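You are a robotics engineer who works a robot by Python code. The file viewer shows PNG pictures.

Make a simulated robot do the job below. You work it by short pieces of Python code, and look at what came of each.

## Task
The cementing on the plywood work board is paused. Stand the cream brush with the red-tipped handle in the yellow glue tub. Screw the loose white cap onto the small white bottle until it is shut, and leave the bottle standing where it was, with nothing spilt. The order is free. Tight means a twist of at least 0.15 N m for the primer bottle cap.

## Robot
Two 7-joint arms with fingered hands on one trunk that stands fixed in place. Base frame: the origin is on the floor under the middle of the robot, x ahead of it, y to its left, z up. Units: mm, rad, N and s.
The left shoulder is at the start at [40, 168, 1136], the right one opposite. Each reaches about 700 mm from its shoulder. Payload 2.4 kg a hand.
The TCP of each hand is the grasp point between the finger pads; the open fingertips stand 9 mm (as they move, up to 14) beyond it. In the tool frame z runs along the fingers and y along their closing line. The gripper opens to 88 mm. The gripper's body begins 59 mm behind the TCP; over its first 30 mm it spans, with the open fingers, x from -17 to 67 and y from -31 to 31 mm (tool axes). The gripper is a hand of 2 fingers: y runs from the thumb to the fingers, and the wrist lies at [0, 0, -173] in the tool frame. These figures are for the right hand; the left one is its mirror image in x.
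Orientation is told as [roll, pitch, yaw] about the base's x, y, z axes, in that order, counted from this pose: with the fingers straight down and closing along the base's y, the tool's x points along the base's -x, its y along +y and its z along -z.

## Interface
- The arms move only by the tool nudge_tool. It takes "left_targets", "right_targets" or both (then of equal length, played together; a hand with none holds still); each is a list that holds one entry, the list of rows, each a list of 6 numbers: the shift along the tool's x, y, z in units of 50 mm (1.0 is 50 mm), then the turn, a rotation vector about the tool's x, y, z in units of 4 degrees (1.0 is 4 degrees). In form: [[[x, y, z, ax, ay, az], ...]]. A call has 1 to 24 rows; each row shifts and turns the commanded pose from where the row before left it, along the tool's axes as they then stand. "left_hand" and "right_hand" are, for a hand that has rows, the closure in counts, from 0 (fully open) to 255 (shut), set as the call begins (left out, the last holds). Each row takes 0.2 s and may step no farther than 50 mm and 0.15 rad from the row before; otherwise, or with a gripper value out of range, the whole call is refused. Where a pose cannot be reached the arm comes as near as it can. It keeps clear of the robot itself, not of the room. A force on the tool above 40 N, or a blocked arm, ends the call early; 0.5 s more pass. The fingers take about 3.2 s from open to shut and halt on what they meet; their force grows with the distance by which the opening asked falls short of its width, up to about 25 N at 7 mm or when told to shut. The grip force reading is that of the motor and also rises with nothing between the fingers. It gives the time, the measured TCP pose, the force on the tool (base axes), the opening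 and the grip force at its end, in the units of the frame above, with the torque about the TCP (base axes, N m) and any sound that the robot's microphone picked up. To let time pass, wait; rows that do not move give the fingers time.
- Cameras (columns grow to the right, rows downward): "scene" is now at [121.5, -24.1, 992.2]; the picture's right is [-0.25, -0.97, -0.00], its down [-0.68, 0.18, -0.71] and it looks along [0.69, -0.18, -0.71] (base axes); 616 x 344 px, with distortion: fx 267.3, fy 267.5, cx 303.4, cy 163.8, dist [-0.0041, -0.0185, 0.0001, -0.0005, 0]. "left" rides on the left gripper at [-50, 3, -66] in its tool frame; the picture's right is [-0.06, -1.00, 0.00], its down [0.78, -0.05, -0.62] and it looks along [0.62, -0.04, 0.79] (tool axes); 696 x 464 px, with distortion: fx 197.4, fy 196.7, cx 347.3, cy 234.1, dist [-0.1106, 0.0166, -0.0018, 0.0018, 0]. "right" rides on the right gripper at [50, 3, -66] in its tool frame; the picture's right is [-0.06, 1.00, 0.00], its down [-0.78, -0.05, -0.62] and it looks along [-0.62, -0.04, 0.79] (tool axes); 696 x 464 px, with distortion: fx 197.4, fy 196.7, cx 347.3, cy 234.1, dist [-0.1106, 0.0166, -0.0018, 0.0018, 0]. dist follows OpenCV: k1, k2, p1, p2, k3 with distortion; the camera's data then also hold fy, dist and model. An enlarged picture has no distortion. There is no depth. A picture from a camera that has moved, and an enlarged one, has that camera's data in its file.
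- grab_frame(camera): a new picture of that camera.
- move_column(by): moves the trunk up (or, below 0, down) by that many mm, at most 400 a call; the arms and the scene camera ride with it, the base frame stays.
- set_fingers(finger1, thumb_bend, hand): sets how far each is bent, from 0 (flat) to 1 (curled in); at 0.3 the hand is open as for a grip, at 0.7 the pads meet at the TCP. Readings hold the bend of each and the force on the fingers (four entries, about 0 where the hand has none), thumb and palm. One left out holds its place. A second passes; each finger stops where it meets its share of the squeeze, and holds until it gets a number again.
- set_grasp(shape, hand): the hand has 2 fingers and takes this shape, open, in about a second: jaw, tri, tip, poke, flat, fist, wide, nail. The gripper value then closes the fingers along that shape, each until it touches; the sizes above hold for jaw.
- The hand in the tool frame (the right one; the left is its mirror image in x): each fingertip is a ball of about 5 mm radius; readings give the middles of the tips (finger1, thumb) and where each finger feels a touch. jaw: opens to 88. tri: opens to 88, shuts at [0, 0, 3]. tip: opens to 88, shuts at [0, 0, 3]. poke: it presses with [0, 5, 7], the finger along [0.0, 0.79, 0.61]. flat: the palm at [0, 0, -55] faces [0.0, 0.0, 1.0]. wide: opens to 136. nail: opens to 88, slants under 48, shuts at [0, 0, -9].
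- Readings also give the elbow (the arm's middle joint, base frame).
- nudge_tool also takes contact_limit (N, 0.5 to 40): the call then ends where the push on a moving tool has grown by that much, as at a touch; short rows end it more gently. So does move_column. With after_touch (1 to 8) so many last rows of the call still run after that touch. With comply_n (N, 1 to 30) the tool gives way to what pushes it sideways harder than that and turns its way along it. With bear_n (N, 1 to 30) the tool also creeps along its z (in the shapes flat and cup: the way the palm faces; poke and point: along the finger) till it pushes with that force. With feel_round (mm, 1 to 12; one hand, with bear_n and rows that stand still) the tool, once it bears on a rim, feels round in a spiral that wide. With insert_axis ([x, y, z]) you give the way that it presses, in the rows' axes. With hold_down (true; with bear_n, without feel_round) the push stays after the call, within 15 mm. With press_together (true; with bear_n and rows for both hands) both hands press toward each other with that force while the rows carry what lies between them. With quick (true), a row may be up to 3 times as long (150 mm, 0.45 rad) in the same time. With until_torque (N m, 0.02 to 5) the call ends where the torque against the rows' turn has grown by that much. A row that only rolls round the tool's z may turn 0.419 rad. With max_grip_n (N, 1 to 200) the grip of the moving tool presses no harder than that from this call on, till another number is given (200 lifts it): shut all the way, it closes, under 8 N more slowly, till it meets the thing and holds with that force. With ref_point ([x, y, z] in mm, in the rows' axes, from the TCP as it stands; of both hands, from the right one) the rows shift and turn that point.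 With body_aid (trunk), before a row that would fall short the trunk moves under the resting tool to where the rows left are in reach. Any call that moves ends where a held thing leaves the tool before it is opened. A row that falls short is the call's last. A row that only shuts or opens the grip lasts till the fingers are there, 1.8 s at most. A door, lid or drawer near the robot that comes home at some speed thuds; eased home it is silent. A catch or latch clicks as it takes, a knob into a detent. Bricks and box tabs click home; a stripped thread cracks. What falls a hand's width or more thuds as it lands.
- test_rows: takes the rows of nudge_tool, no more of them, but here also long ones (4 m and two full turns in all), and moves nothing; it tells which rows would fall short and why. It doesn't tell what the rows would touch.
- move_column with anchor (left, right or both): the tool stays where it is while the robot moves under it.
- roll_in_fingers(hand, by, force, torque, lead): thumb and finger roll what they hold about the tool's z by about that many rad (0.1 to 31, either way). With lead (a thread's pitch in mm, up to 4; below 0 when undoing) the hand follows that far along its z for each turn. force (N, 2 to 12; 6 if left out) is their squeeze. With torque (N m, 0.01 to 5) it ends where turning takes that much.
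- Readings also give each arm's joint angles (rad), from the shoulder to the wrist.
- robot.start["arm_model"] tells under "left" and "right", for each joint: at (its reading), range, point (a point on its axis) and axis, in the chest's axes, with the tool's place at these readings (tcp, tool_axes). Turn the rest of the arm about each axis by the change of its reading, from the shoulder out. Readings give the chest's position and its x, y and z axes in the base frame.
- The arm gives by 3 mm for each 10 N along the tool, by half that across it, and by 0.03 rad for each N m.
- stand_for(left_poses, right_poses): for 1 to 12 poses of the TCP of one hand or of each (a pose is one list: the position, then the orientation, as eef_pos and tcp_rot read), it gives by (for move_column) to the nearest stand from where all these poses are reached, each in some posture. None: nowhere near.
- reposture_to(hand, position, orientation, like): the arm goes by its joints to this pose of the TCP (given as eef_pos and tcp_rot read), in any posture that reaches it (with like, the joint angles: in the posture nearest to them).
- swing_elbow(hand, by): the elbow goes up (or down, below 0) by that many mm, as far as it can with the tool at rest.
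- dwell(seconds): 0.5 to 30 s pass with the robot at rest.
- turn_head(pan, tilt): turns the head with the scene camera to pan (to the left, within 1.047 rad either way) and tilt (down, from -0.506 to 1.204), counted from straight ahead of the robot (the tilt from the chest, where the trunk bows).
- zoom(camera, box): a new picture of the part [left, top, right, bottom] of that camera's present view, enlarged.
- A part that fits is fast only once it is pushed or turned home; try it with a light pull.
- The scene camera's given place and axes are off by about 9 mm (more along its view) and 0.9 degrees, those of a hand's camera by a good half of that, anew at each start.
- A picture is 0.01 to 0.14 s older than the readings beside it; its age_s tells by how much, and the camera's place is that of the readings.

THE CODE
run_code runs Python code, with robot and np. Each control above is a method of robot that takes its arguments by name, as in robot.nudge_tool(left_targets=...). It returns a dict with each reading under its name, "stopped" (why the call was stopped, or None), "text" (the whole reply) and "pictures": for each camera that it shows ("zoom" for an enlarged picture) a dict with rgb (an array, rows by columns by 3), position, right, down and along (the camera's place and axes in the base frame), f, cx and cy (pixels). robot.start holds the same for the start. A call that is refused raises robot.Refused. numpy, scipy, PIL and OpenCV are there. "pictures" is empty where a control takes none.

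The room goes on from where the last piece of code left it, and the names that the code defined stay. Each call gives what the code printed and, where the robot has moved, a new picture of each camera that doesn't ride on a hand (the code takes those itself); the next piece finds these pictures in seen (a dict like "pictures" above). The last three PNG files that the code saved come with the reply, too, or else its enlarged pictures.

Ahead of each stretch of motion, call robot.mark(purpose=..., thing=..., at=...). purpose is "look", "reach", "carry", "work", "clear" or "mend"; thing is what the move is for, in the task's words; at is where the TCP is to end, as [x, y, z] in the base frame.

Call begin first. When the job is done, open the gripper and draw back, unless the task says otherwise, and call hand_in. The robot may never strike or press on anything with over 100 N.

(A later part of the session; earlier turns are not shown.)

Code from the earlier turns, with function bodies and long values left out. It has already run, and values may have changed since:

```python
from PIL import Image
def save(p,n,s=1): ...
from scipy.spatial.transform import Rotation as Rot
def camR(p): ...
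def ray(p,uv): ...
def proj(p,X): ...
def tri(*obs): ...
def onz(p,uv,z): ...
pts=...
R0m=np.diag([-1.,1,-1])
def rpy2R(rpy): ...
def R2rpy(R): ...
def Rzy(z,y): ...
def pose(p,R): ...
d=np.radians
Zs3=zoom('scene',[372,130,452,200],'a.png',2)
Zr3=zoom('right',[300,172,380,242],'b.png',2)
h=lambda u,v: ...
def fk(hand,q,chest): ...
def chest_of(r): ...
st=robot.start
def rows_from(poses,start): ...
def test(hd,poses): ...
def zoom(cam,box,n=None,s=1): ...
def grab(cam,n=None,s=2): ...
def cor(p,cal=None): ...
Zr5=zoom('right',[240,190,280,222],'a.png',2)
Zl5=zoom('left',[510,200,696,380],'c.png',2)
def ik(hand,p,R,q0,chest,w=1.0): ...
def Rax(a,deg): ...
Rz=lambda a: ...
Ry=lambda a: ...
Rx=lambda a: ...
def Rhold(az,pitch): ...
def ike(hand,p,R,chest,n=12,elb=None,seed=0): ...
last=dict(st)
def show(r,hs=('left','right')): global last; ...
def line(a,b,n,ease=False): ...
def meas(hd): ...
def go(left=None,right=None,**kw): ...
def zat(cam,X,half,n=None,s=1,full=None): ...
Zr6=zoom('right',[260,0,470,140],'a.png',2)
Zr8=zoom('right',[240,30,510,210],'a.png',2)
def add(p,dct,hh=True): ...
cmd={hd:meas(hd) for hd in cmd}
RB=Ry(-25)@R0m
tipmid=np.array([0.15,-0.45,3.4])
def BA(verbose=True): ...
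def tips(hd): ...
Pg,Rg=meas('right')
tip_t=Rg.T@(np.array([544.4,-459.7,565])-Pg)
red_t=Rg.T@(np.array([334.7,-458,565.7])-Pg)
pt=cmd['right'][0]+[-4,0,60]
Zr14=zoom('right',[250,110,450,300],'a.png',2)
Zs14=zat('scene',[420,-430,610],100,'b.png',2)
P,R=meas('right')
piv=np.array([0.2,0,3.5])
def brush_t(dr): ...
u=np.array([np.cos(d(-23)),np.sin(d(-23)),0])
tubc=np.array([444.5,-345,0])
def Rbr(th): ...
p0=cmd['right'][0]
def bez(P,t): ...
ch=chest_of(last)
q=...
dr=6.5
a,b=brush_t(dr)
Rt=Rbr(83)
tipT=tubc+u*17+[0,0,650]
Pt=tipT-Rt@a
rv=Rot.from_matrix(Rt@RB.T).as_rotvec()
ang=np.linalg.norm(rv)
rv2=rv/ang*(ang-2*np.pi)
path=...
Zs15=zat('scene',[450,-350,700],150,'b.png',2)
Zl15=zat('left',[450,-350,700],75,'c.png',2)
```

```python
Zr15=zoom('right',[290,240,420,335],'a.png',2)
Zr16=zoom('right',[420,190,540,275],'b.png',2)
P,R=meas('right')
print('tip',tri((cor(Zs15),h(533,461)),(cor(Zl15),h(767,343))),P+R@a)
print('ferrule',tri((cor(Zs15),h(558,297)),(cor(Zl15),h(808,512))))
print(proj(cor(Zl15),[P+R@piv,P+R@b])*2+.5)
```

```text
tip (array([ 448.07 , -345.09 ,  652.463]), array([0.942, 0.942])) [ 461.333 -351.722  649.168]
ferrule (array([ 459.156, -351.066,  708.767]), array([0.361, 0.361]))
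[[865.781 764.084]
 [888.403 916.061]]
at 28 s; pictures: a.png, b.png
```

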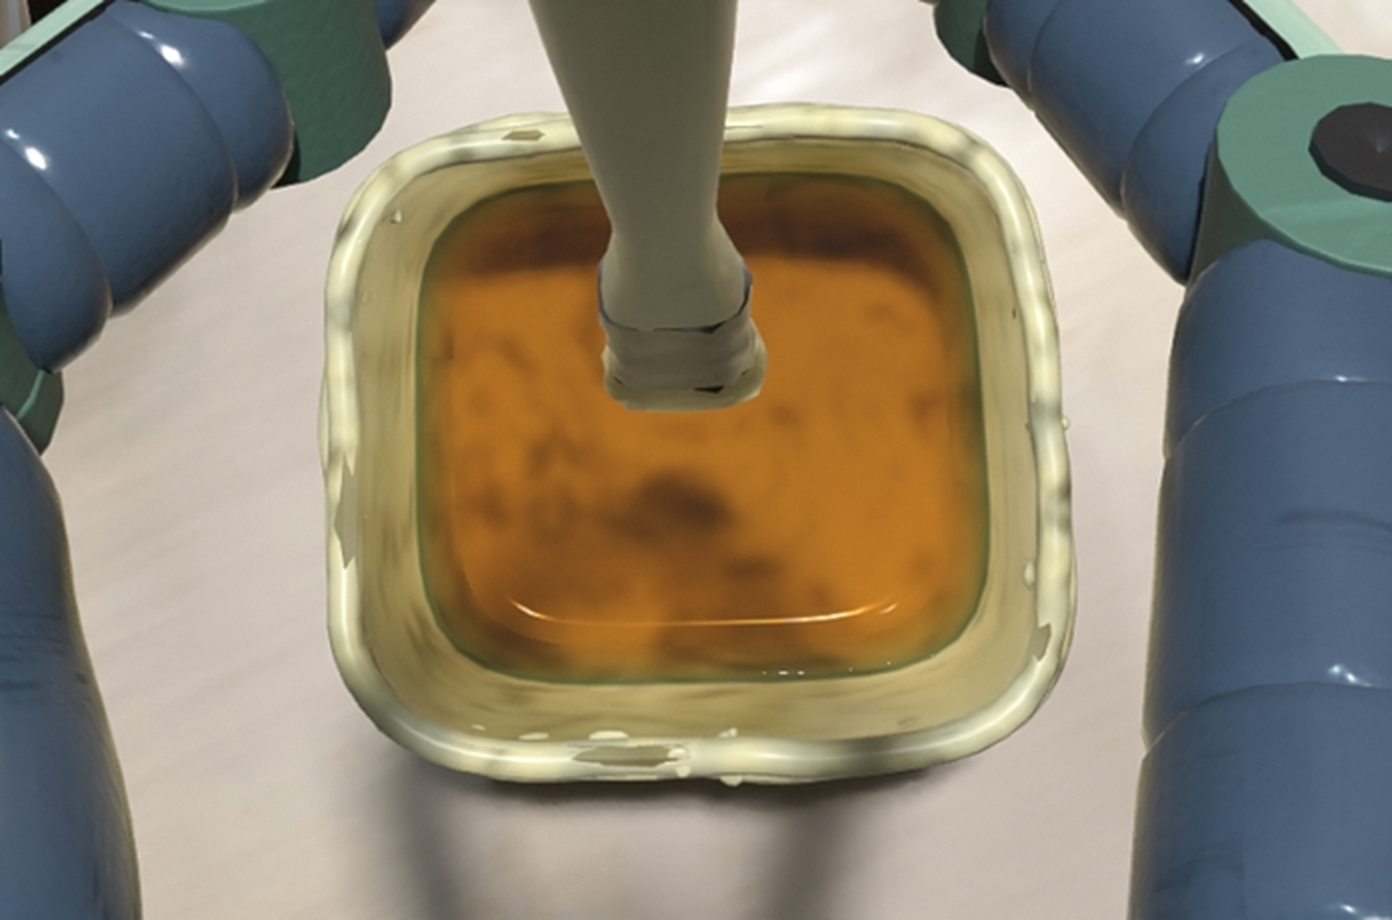

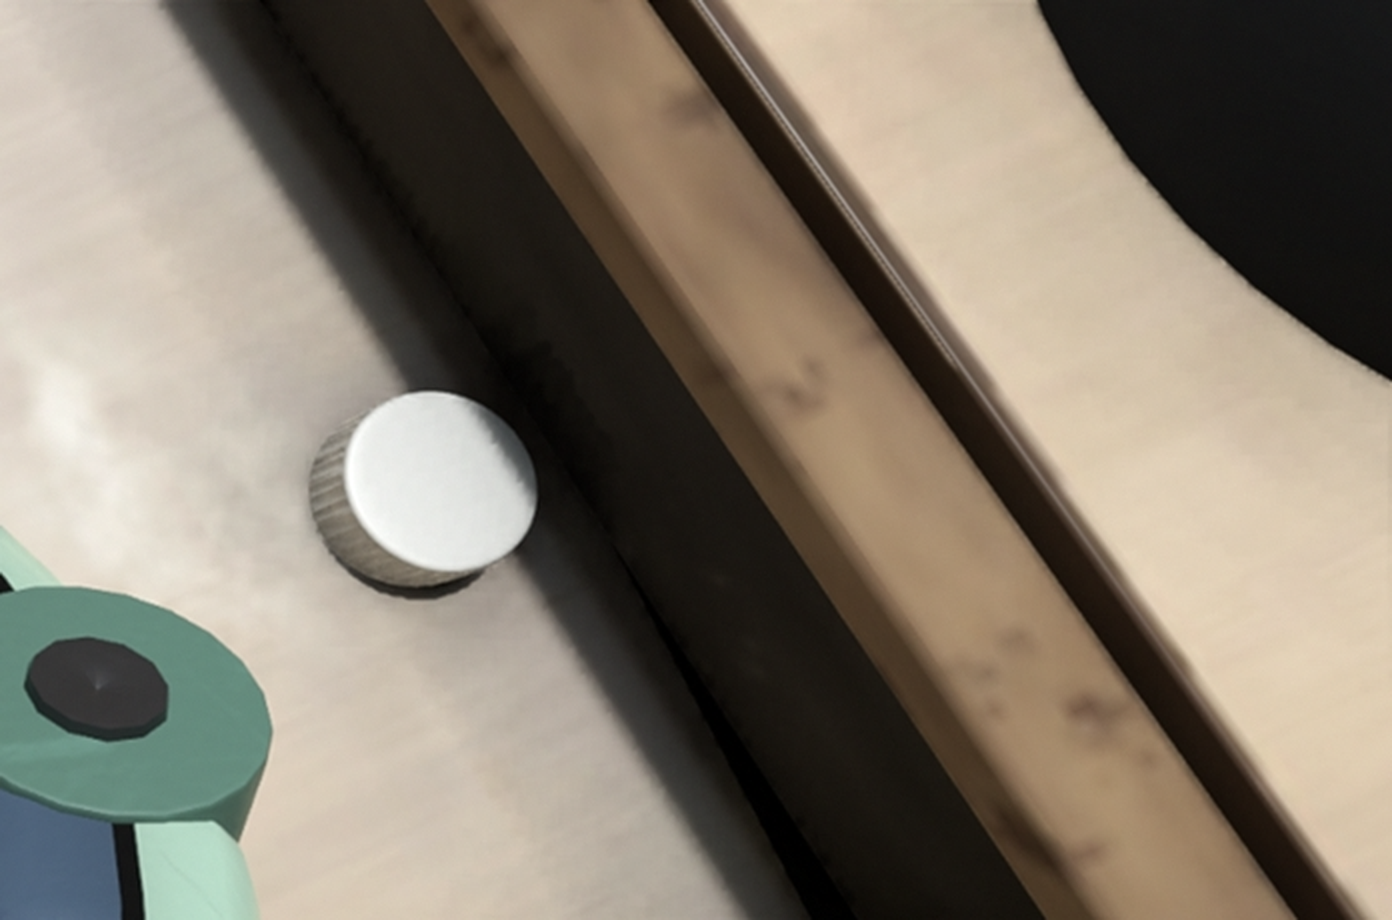

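```python
add(Zr15,dict(rimfar=(748,132),rimblob2=(731,780),glue=(680,505)));add(Zr6,dict(glue=(915,413),knot2=(308,560)))
add(Zr16,dict(captop=(441,481),knot=(1100,708),knot2=(803,388)));add(Zr8,dict(knot2=(222,775)));add(Zr5,dict(knot2=(345,718)))
W,zb=BA(['glue','rimfar','rimblob2','captop','knot','knot2','mouth','f1a','tha'])
v=np.array([-u[1],u[0],0])
for uv in[(520,153),(580,147),(730,139),(850,138),(620,740),(800,737)]:
    X=onz(cor(Zr15),h(*uv),629);print(X,(X-tubc)@u,(X-tubc)@v)
for uv in[(580,181),(730,173),(700,683)]:
    X=onz(cor(Zr15),h(*uv),W['glue'][2]);print('g',X,(X-tubc)@u,(X-tubc)@v)
tipW=tri((cor(Zs15),h(533,461)),(cor(Zl15),h(767,343)))[0];print(tipW,(tipW-tubc)@u,(tipW-tubc)@v)
fer=tri((cor(Zs15),h(558,297)),(cor(Zl15),h(808,512)),(cor(Zr15),h(675,283)));print(fer,(fer[0]-tubc)@u,(fer[0]-tubc)@v)
pv=P+R@piv;print(pv,(pv-tubc)@u,(pv-tubc)@v)
for z in (610,620,630):
    print(z,[onz(cor(p),h(*uv),z)[:2].round(0) for p,uv in [(Zr6,(318,490)),(Zr8,(200,650)),(Zr16,(675,368))]])
```

```text
[[  2.384  -0.849  -8.7    -0.004   0.006  -0.008]
 [ 10.335   4.512   4.162  -0.012   0.004   0.009]
 [  1.406   1.928 -10.886   0.     -0.006   0.008]] 
zb 560.7978085305273 0.4445616986726948
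mouth [493.5 108.7 662.4] [0.7 0.6 0.8] [1.  0.3 0.5 0.4 2.1 1.9 1. ]
captop [ 438.5 -538.   573.3] [0.6 0.6 0.7] [0.4 0.7 0.2 0.7 0.6 1.  0.6 0.8 0.1 1.5 0.6]
rimblob2 [ 400.2 -329.5  629.4] [0.5 0.4 0.7] [0.4 0.6 0.2 0.1 0.5 0.6]
rimfar [ 480.2 -364.5  631.9] [0.7 0.8 1.2] [ 0.6  0.7  0.8 11.6]
knot [ 377.9 -562.4  630.6] [0.7 0.8 1.2] [0.4 0.4 0.2 0.9]
f1a [ 388.7 -439.3  581.5] [0.4 0.6 0.4] [1.4]
tha [ 389.5 -478.1  581. ] [0.4 0.4 0.4] [0.4 0.9]
glue [ 431.5 -335.   562. ] [0.7 0.7 3.7] [0.4 0.8]
knot2 [ 430.3 -555.8  630.3] [0.7 0.9 1.2] [0.7 0.4 1.8 0.5]
[ 489.3   -338.992  629.   ] 38.89073248921629 23.034784734888696
[ 486.247 -347.323  629.   ] 39.336205305046846 14.173449004447255
[ 477.731 -367.604  629.   ] 39.42119854654138 -7.823225916026704
[ 470.266 -383.352  629.   ] 38.70276731989819 -25.235753049335024
[ 410.618 -317.946  629.   ] -41.759592887011294 11.664257801510002
[ 400.727 -340.307  629.   ] -42.12712541052198 -12.784035174078658
g [ 490.337 -342.954  562.001] 41.39341039585403 19.792854640565672
g [ 479.725 -368.29   562.001] 41.52495445207903 -7.674502949697517
g [ 403.611 -325.153  562.001] -45.39306863606182 2.293044605725912
[ 447.692 -346.023  652.553] 3.3380685235867635 0.3060267568906972
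(array([ 458.517, -352.035,  708.951]), array([0.649, 0.699, 0.421])) 15.651679485931702 -0.9993314766708643
[ 475.843 -359.402  799.378] 34.479138326956246 -1.0104372280912415
610 [array([ 419., -550.]), array([ 406., -556.]), array([ 440., -557.])]
620 [array([ 415., -548.]), array([ 398., -551.]), array([ 440., -549.])]
630 [array([ 412., -546.]), array([ 391., -545.]), array([ 440., -542.])]
at 28 s; pictures: none, as the robot has not moved
```

```python
pts['rimfar']=pts['rimfar'][:3]
a=R.T@(tipW-P);print(a)
off=P-cmd['right'][0]
R2_=Rax(v,-4)@cmd['right'][1];dv=R2_@(piv-a);print(np.degrees(np.arctan2(dv[2],dv@u)))
def at_tip(uu,z,Rr): return (tubc+u*uu+[0,0,z]-Rr@a-off,Rr)
robot.mark(purpose='carry',thing='cream brush',at=at_tip(20,563,R2_)[0].tolist())
r=go(right=line(cmd['right'],at_tip(20,598,R2_),6,True))
r=go(right=line(cmd['right'],at_tip(20,560,R2_),13),contact_limit=1.5)
P,R=meas('right');print('tip',P+R@a)
Zr17=zoom('right',[250,200,460,370],'a.png',2);Zs17=zat('scene',[450,-350,660],120,'b.png',2);Zl17=zat('left',[450,-350,690],75,'c.png',2)
```

```text
[-134.104   -0.78    70.513]
82.01768694503347
t 30.0 stopped None
right eef_pos=[479.9, -360.4, 749.4] tcp_rot=[-0.004, 0.97, 2.739] wrist_force=[-0.7, 0.9, -0.2] ft_torque=[0.03, 0.0, 0.01] finger_gap=10.1 grasp_force=7.2 fingertips=[[0.3, 9.4, 3.4], [0.1, -11.7, 3.9]] finger forces=[6.7, 0.0, 0.0, 0.1, 6.7, 0.1] joint angles=[0.23, 1.618, 0.295, 2.225, 0.838, -1.229, 2.752] elbow=[133.9, -437.5, 816.4]
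chest [90.1, -0.5, 806.5] [0.9379, 0.0, -0.3468] [-36.0, 814.0]
right_touch [[-0.2, 7.0, 2.9], [-0.1, -6.9, 3.8]]
right joints allow a turn about the tool's z of [0.175, -6.283]
right off target [ 1.791 -0.535  0.108] [ 0.089 -0.122  0.122]
t 33.2 stopped stopped in row 13 (right hand): the force on the tool changed by as much as was asked; the commanded pose now lies on the row's line, as far along as the tool got
right eef_pos=[480.5, -360.2, 715.2] tcp_rot=[-0.004, 0.97, 2.739] wrist_force=[0.0, 0.0, 0.2] ft_torque=[0.01, -0.02, -0.01] finger_gap=6.1 grasp_force=7.5 fingertips=[[0.1, 2.6, 0.1], [0.0, -3.7, 0.4]] finger forces=[0.0, 0.1, 0.0, 0.0, 0.1, 0.1] joint angles=[0.173, 1.578, 0.236, 2.238, 0.714, -1.183, 2.808] elbow=[134.1, -438.4, 803.4]
chest [90.1, -0.5, 806.5] [0.9379, 0.0, -0.3468] [-36.0, 814.0]
right joints allow a turn about the tool's z of [2.443, -6.283]
stopped in row 13 (right hand) the force on the tool changed by as much as was asked; the commanded pose now lies on the row's line, as far along as the tool got
right off target [ 2.391 -0.335  3.908] [ 0.089 -0.122  0.122]
tip [ 464.68  -352.309  564.72 ]
at 34 s; pictures: scene, a.png, b.png, c.png
```

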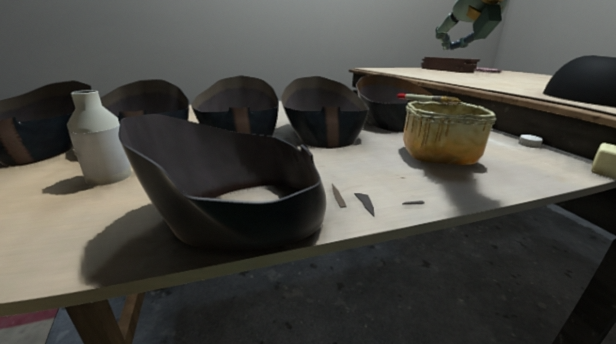

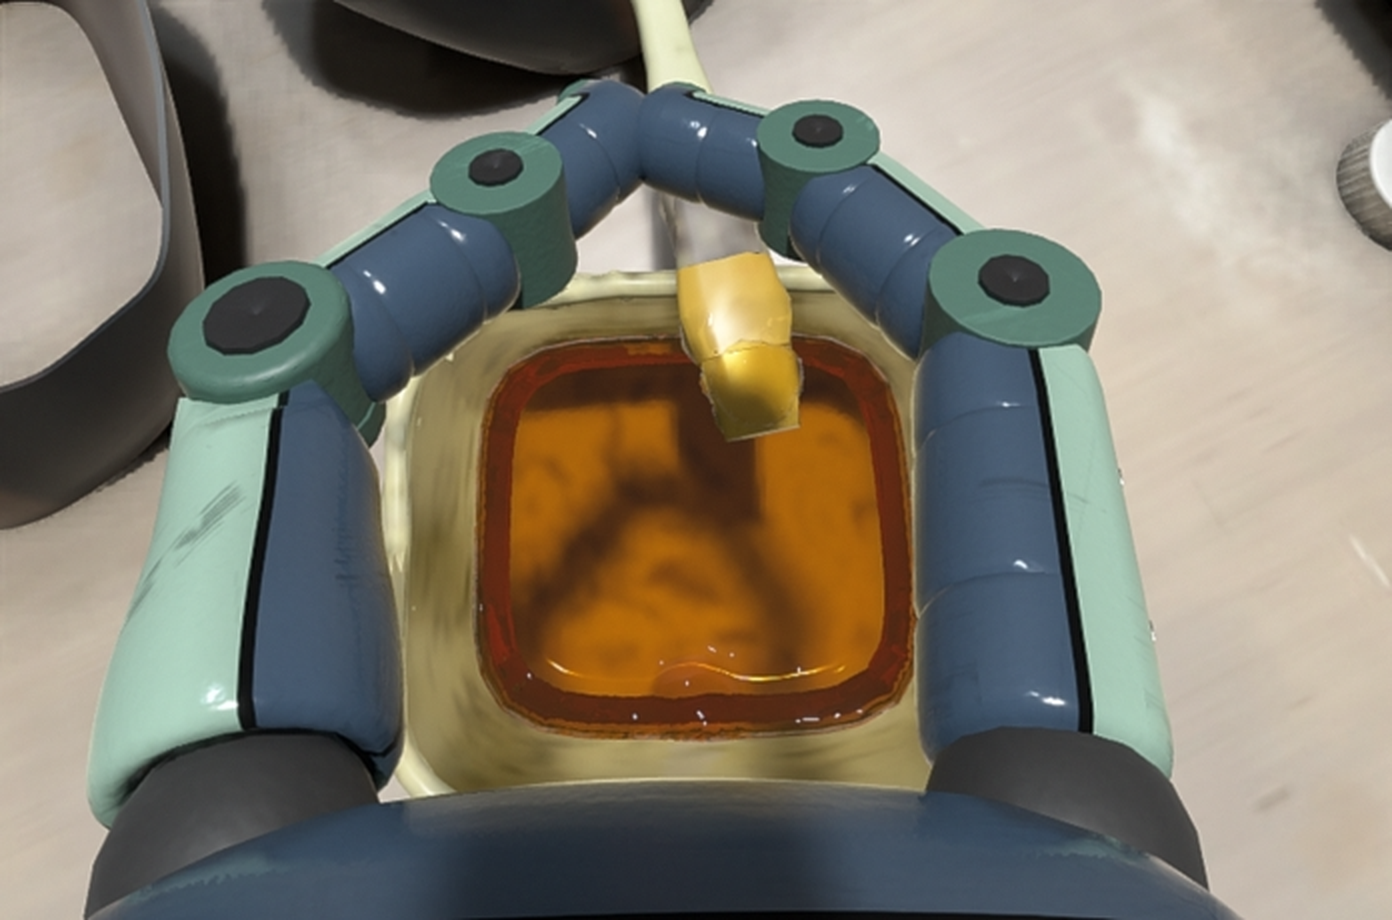

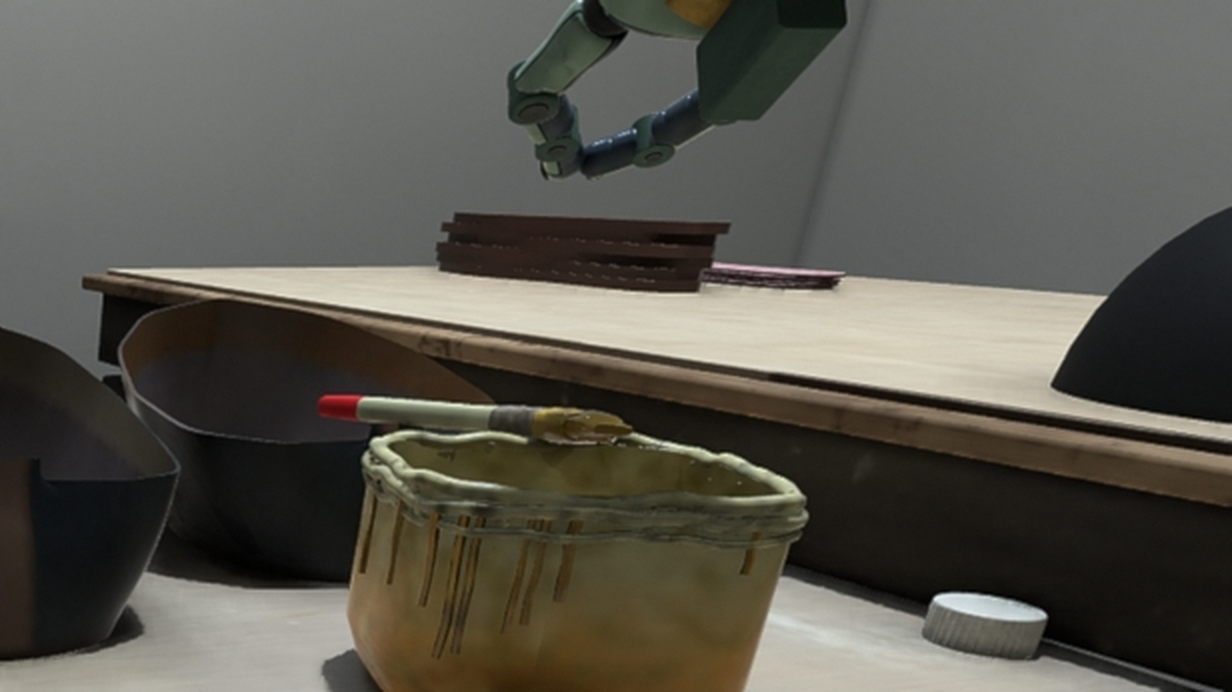

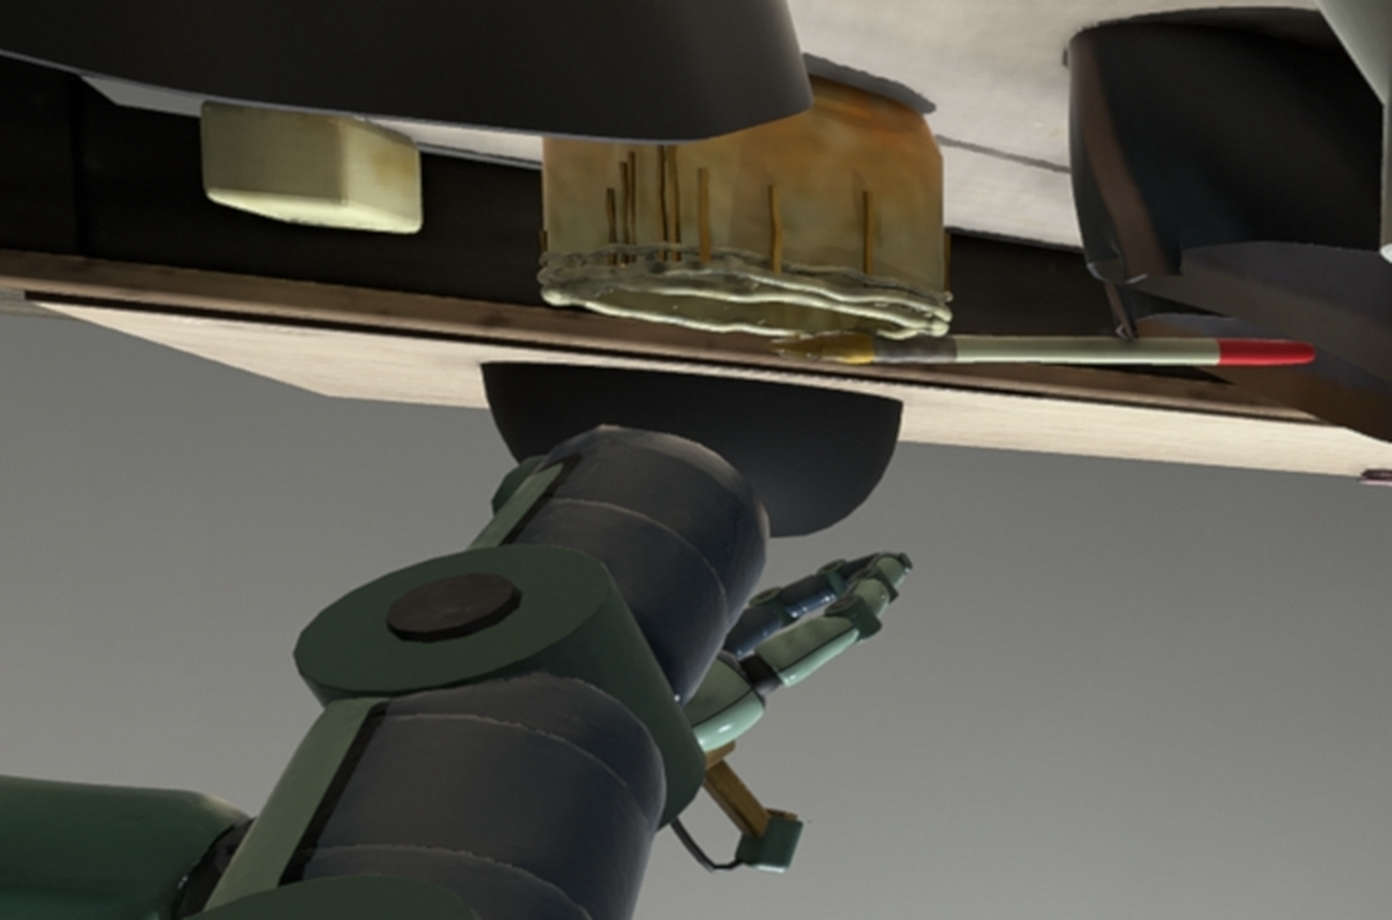

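```python
print(r['text'][-300:])
cmd['right']=(np.array([478.1,-359.9,715.0]),R2_)
R6=grab('right')
Zr18=zoom('right',[240,60,460,290],'a.png',2);Zs18=zat('scene',[540,-390,630],55,'b.png',2);Zl18=zat('left',[560,-390,620],58,'c.png',2)
```

```text
on: [90.1, -0.5, 806.5]
chest axes: [[0.9379, 0.0, -0.3468], [0.0, 1.0, 0.0001], [0.3468, -0.0001, 0.9379]]
head pan, tilt: [-0.298, 0.4]
stopped in row 13 (right hand): the force on the tool changed by as much as was asked; the commanded pose now lies on the row's line, as far along as the tool got
at 34 s; pictures: a.png, b.png, c.png
```

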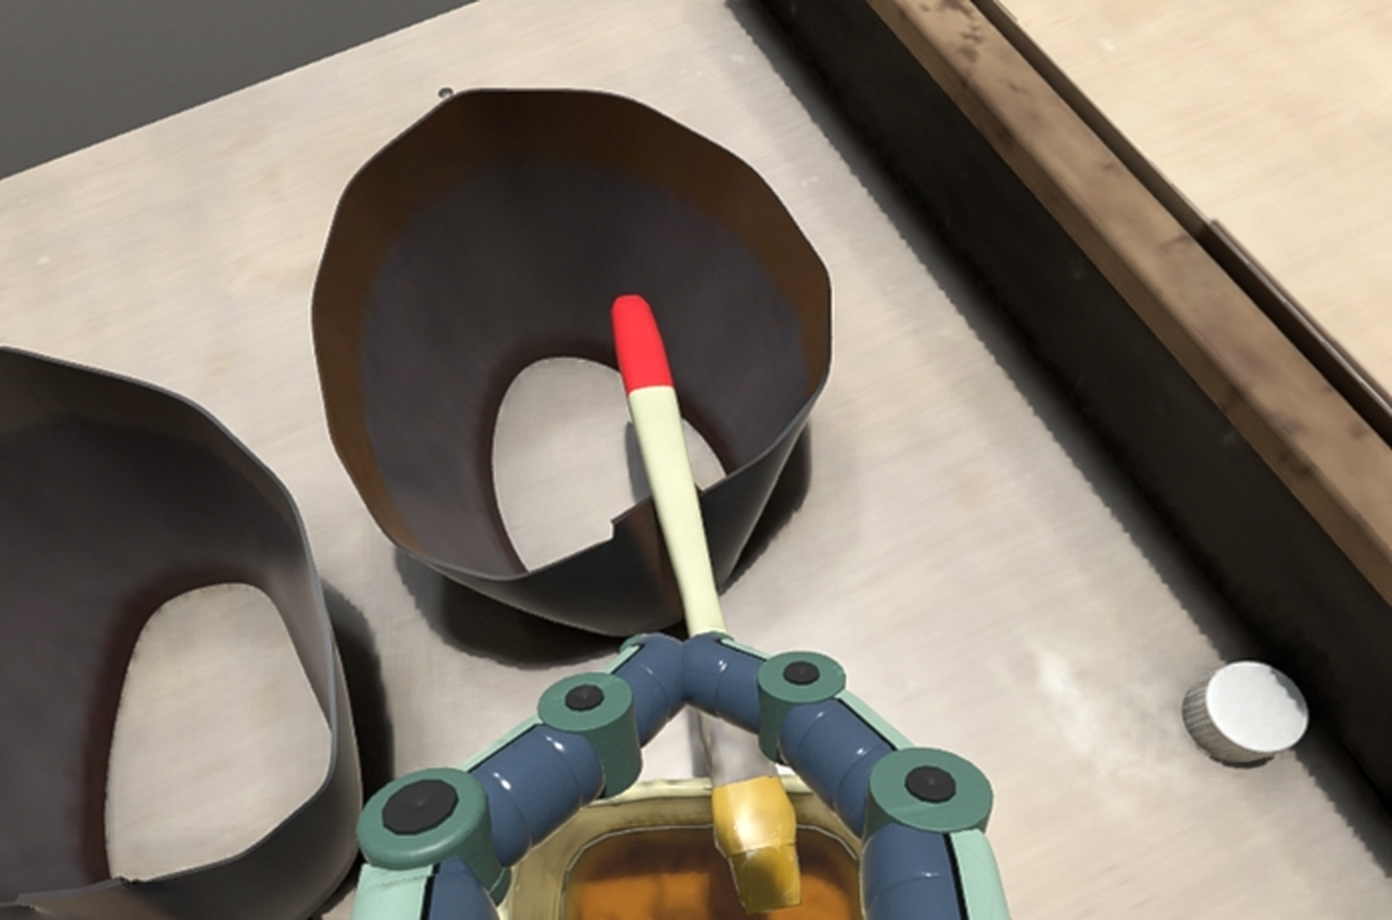

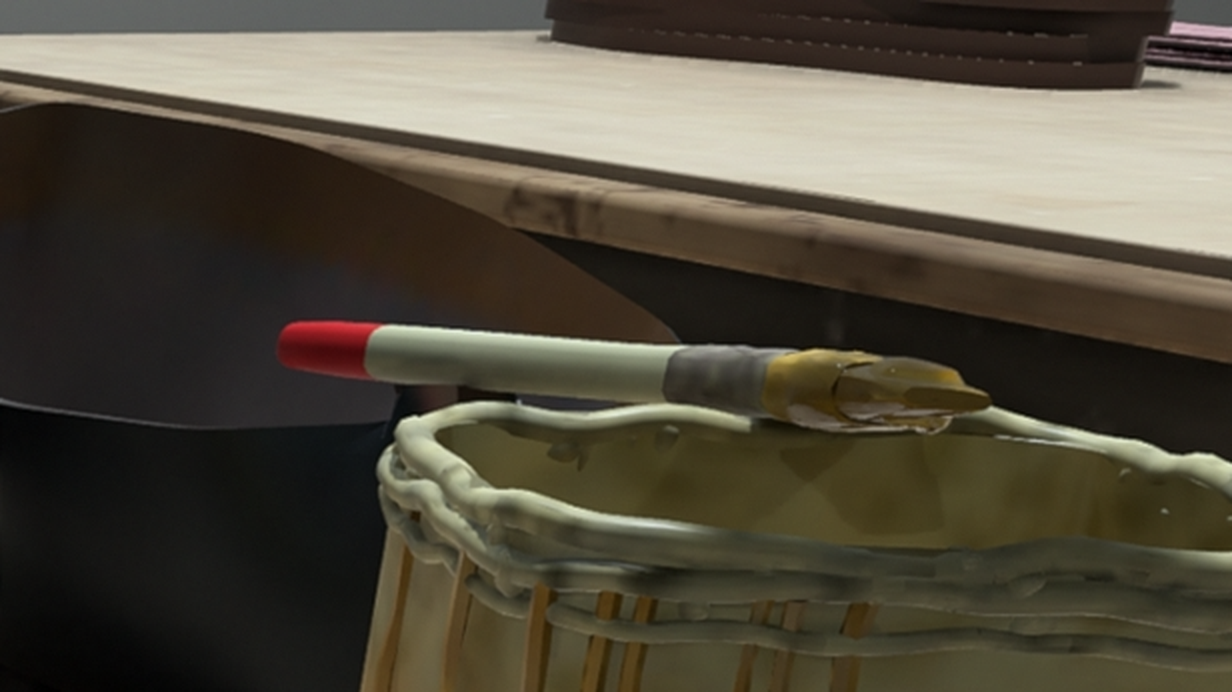

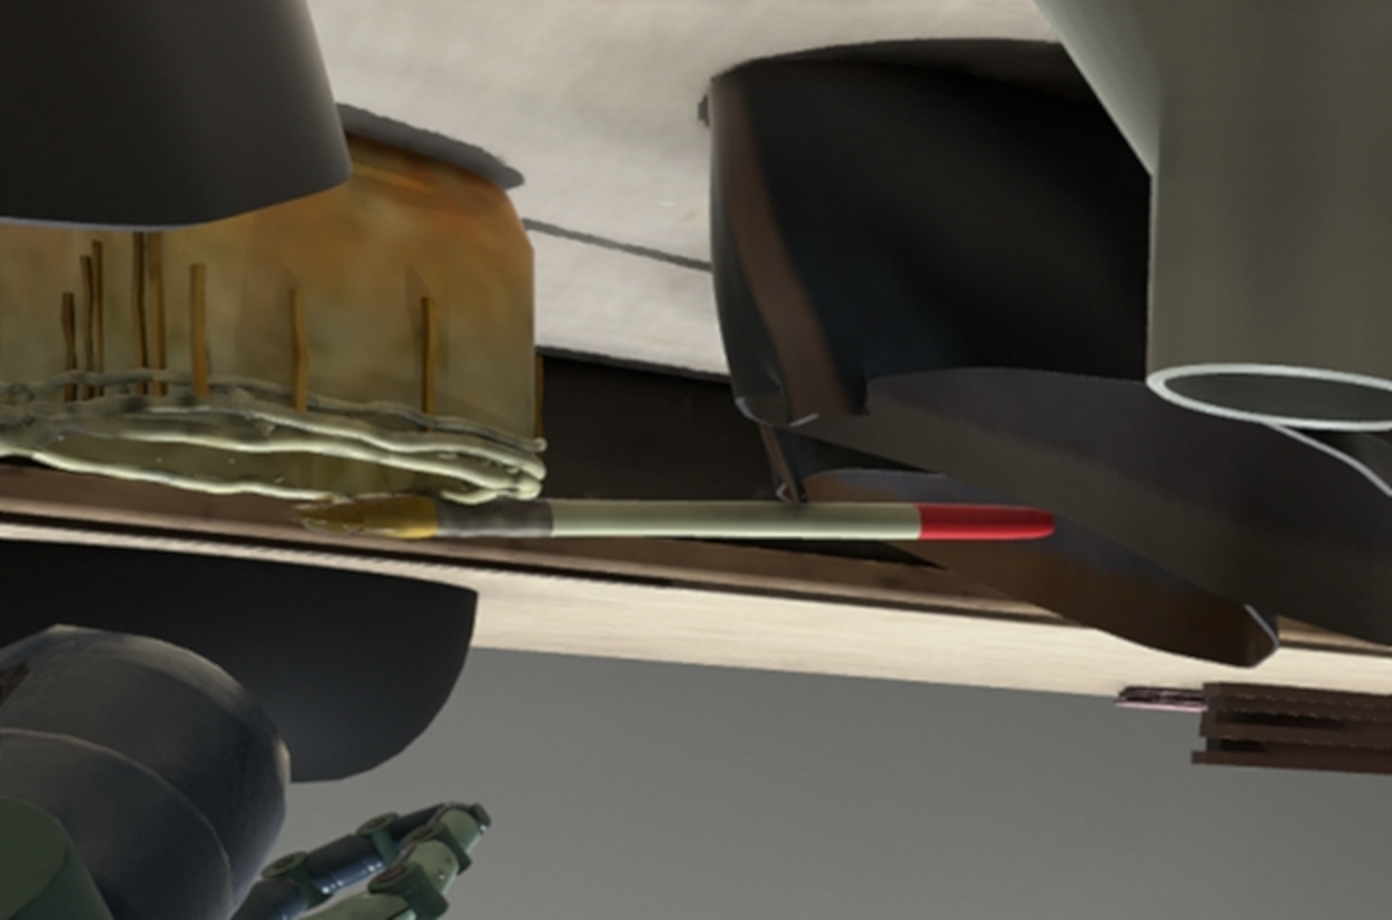

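```python
def T3(*o): return tri(*[(cor(p),h(*uv)) for p,uv in o])
bt,e1=T3((Zr18,(772,908)),(Zs18,(950,401)),(Zl18,(303,517)))
bf,e2=T3((Zr18,(747,783)),(Zs18,(805,381)),(Zl18,(430,518)))
bb,e3=T3((Zr18,(650,393)),(Zs18,(398,352)),(Zl18,(912,521)))
be,e4=T3((Zr18,(629,301)),(Zs18,(295,345)),(Zl18,(1050,523)))
tb,e5=T3((Zr18,(612,523)),(Zl18,(806,501)))
tb2,e6=T3((Zr18,(697,487)),(Zl18,(797,503)))
print(bt,e1,bf,e2,bb,e3,be,e4,tb,e5,tb2,e6,sep='\n')
ax=(be-bt);print(np.linalg.norm(ax));ax/=np.linalg.norm(ax);print(ax,np.degrees(np.arctan2(ax[1],ax[0])),(tb-bt)@ax,(tb2-bt)@ax,(bb-bt)@ax)
# width along the handle from the earlier top view
for y,(x0,x1) in {259:(545,589),330:(551,592),400:(558,594),470:(564,594),540:(570,596),580:(573,599)}.items():
    A_,B_=onz(cor(Zr6),h(x0,y),565.5),onz(cor(Zr6),h(x1,y),565.5);print(544.4-A_[0],np.linalg.norm(A_-B_))
```

```text
[ 450.17  -363.613  640.821]
[0.933 1.52  1.878]
[ 478.659 -370.244  637.719]
[1.155 1.004 0.68 ]
[ 606.958 -401.394  620.673]
[0.084 0.752 0.795]
[ 652.357 -412.565  614.448]
[0.893 0.739 1.508]
[ 568.98  -371.561  622.191]
[0.807 0.807]
[ 572.064 -400.158  619.178]
[2.225 2.225]
209.69367715223123
[ 0.964 -0.233 -0.126] -13.609981720869714 118.75566245437626 128.78353349591737 162.52946056320158
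161.4913285708609 14.415671896783238
145.07531278598987 14.04297430920692
127.33470885512003 12.908593306093046
107.88077644289405 11.285496036346084
86.41791146371759 10.286557437984424
73.14228719231659 10.600237100805868
at 34 s; pictures: none, as the robot has not moved
```

```python
Image.open('hand.png').save('a.png')
Zs19=zoom('scene',[420,0,540,70],'b.png',2)
```

```text
at 34 s; pictures: a.png, b.png
```

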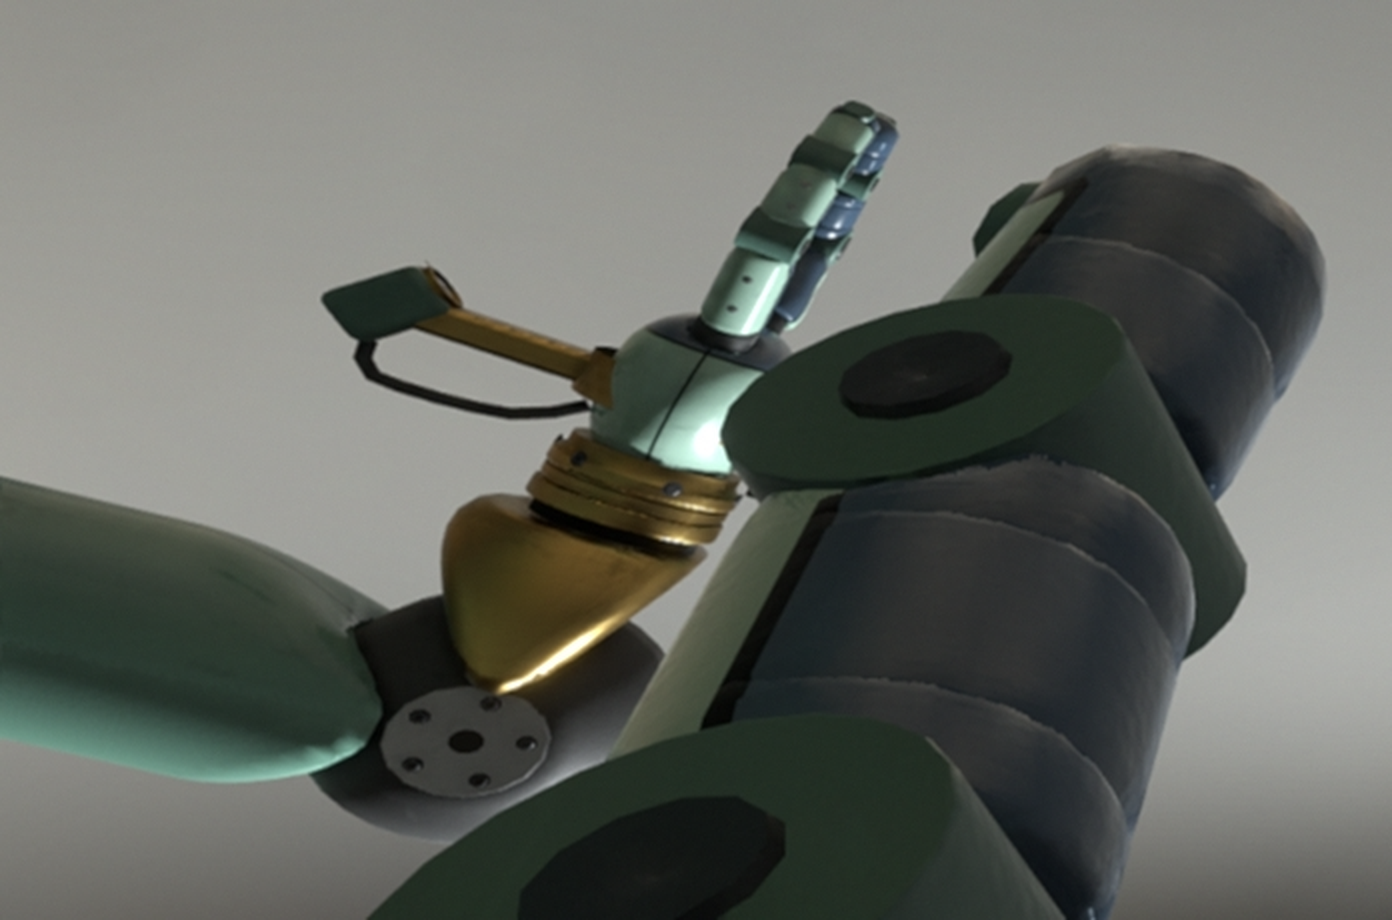

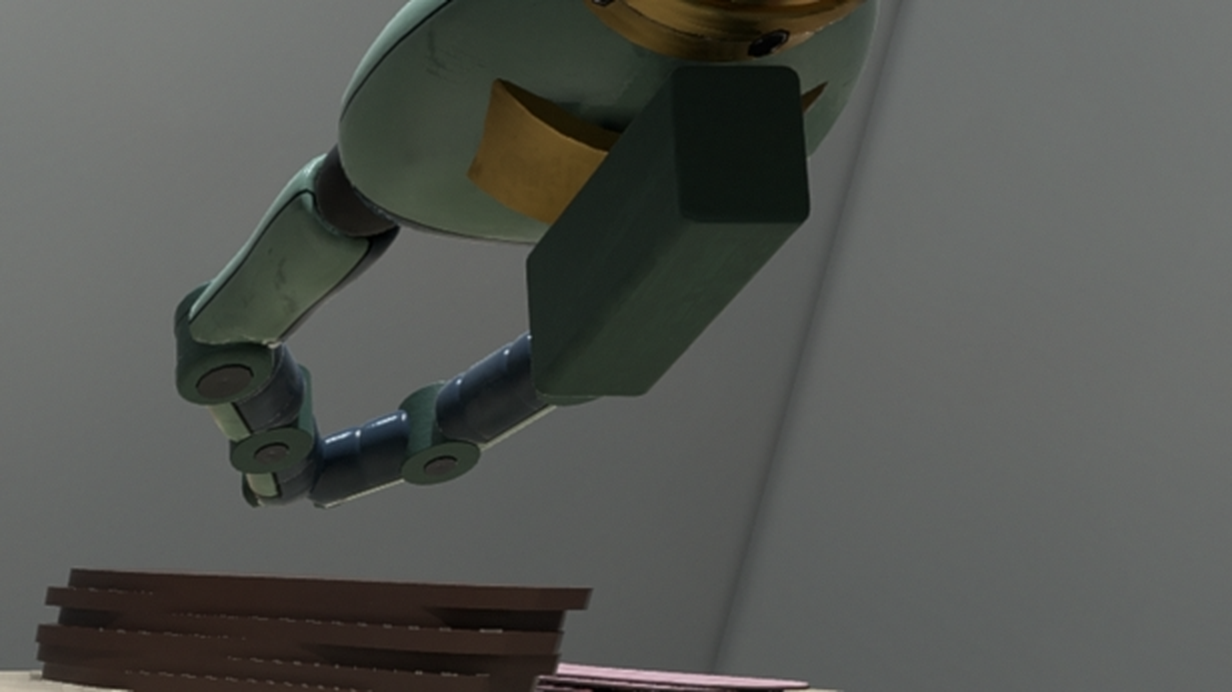

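```python
P,R=meas('right')
for uv in[(745,221),(735,67),(590,396)]:
    o,dd=ray(cor(Zs19),h(*uv));o=R.T@(o-P);dd=R.T@dd
    print([ (o+dd*(y-o[1])/dd[1]).round(1) for y in(-2,0,2)])
P0_,R0_=np.array(st['right_eef_pos']),rpy2R(st['right_tcp_rot'])
for uv in[(1140,295),(990,360),(1240,503)]:
    o,dd=ray(cor(Zl5),h(*uv));o=R0_.T@(o-P0_);dd=R0_.T@dd
    print([ (o+dd*(y-o[1])/dd[1]).round(1) for y in(0,7)])
```

```text
[array([ -44.1,   -2. , -105.3]), array([ -41.6,    0. , -102.3]), array([-39.1,   2. , -99.3])]
[array([ -24.5,   -2. , -105.8]), array([ -21.8,    0. , -102.8]), array([-19.1,   2. , -99.8])]
[array([-44. ,  -2. , -75.4]), array([-41.5,   0. , -72. ]), array([-39. ,   2. , -68.7])]
[array([-40.1,   0. , -70.1]), array([-42.2,   7. , -72.3])]
[array([-19. ,   0. , -68.5]), array([-21.6,   7. , -70.8])]
[array([-18.6,   0. , -99.1]), array([ -21.2,    7. , -100.7])]
at 34 s; pictures: none, as the robot has not moved
```

```python
g=bt+ax*110;print(g)
RG=Rz(-193.6)@Ry(0)@R0m
pgB=g+[0,0,-0.6]-RG@tipmid
off=P-cmd['right'][0];print(off)
p0,Ra=cmd['right'];pre=pgB+[0,0,18]-off
path=line(cmd['right'],(pre,RG),12,True)
path=[(bez([p0,pre+[-10,0,50],pre],t),Rr) for t,(_,Rr) in zip(np.linspace(0,1,13)[1:],path)]
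print(np.linalg.norm(np.array(rows_from(path,cmd['right']))[:,3:],axis=1).max()*d(4))
tx=test('right',path+[(pgB-off,RG)]);print(tx)
if 'every row' in tx:
    robot.mark(purpose='mend',thing='cream brush',at=pgB.tolist())
    r=go(right=path,right_hand=180)
    print(tips('right'))
    Zr20=zoom('right',[220,90,480,300],'a.png',2);Zs20=zat('scene',[550,-390,635],55,'b.png',2);Zl20=zat('left',[560,-390,630],58,'c.png',2)
```

```text
[ 556.232 -389.292  626.986]
[ 2.4 -0.3  0.2]
0.10165746260746877
every row is in reach
right fingertips at the last pose, as now bent (base frame): [[555.0, -393.0, 628.0], [557.0, -387.0, 628.0]]
t 37.0 stopped None
right eef_pos=[557.2, -389.4, 648.9] tcp_rot=[0.0, 0.003, 2.907] wrist_force=[0.0, -0.3, 0.1] ft_torque=[0.01, 0.02, 0.03] finger_gap=25.0 grasp_force=0.0 fingertips=[[0.0, 17.6, 3.8], [0.2, -19.0, 4.3]] finger forces=[0.1, 0.0, 0.0, 0.0, 0.0, 0.0] joint angles=[-0.824, 2.405, 0.668, 0.813, 2.227, -1.347, 1.677] elbow=[307.8, -334.8, 863.3]
chest [91.2, -0.0, 805.0] [0.9373, 0.0, -0.3485] [-36.0, 814.0]
right joints allow a turn about the tool's z of [1.396, -4.712]
right off target [ 3.62  -0.006  1.314] [-0.04  -0.167  0.159]
[[ 553.12  -406.521  645.1  ]
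 [ 561.824 -370.97   644.601]]
at 37 s; pictures: scene, a.png, b.png, c.png
```

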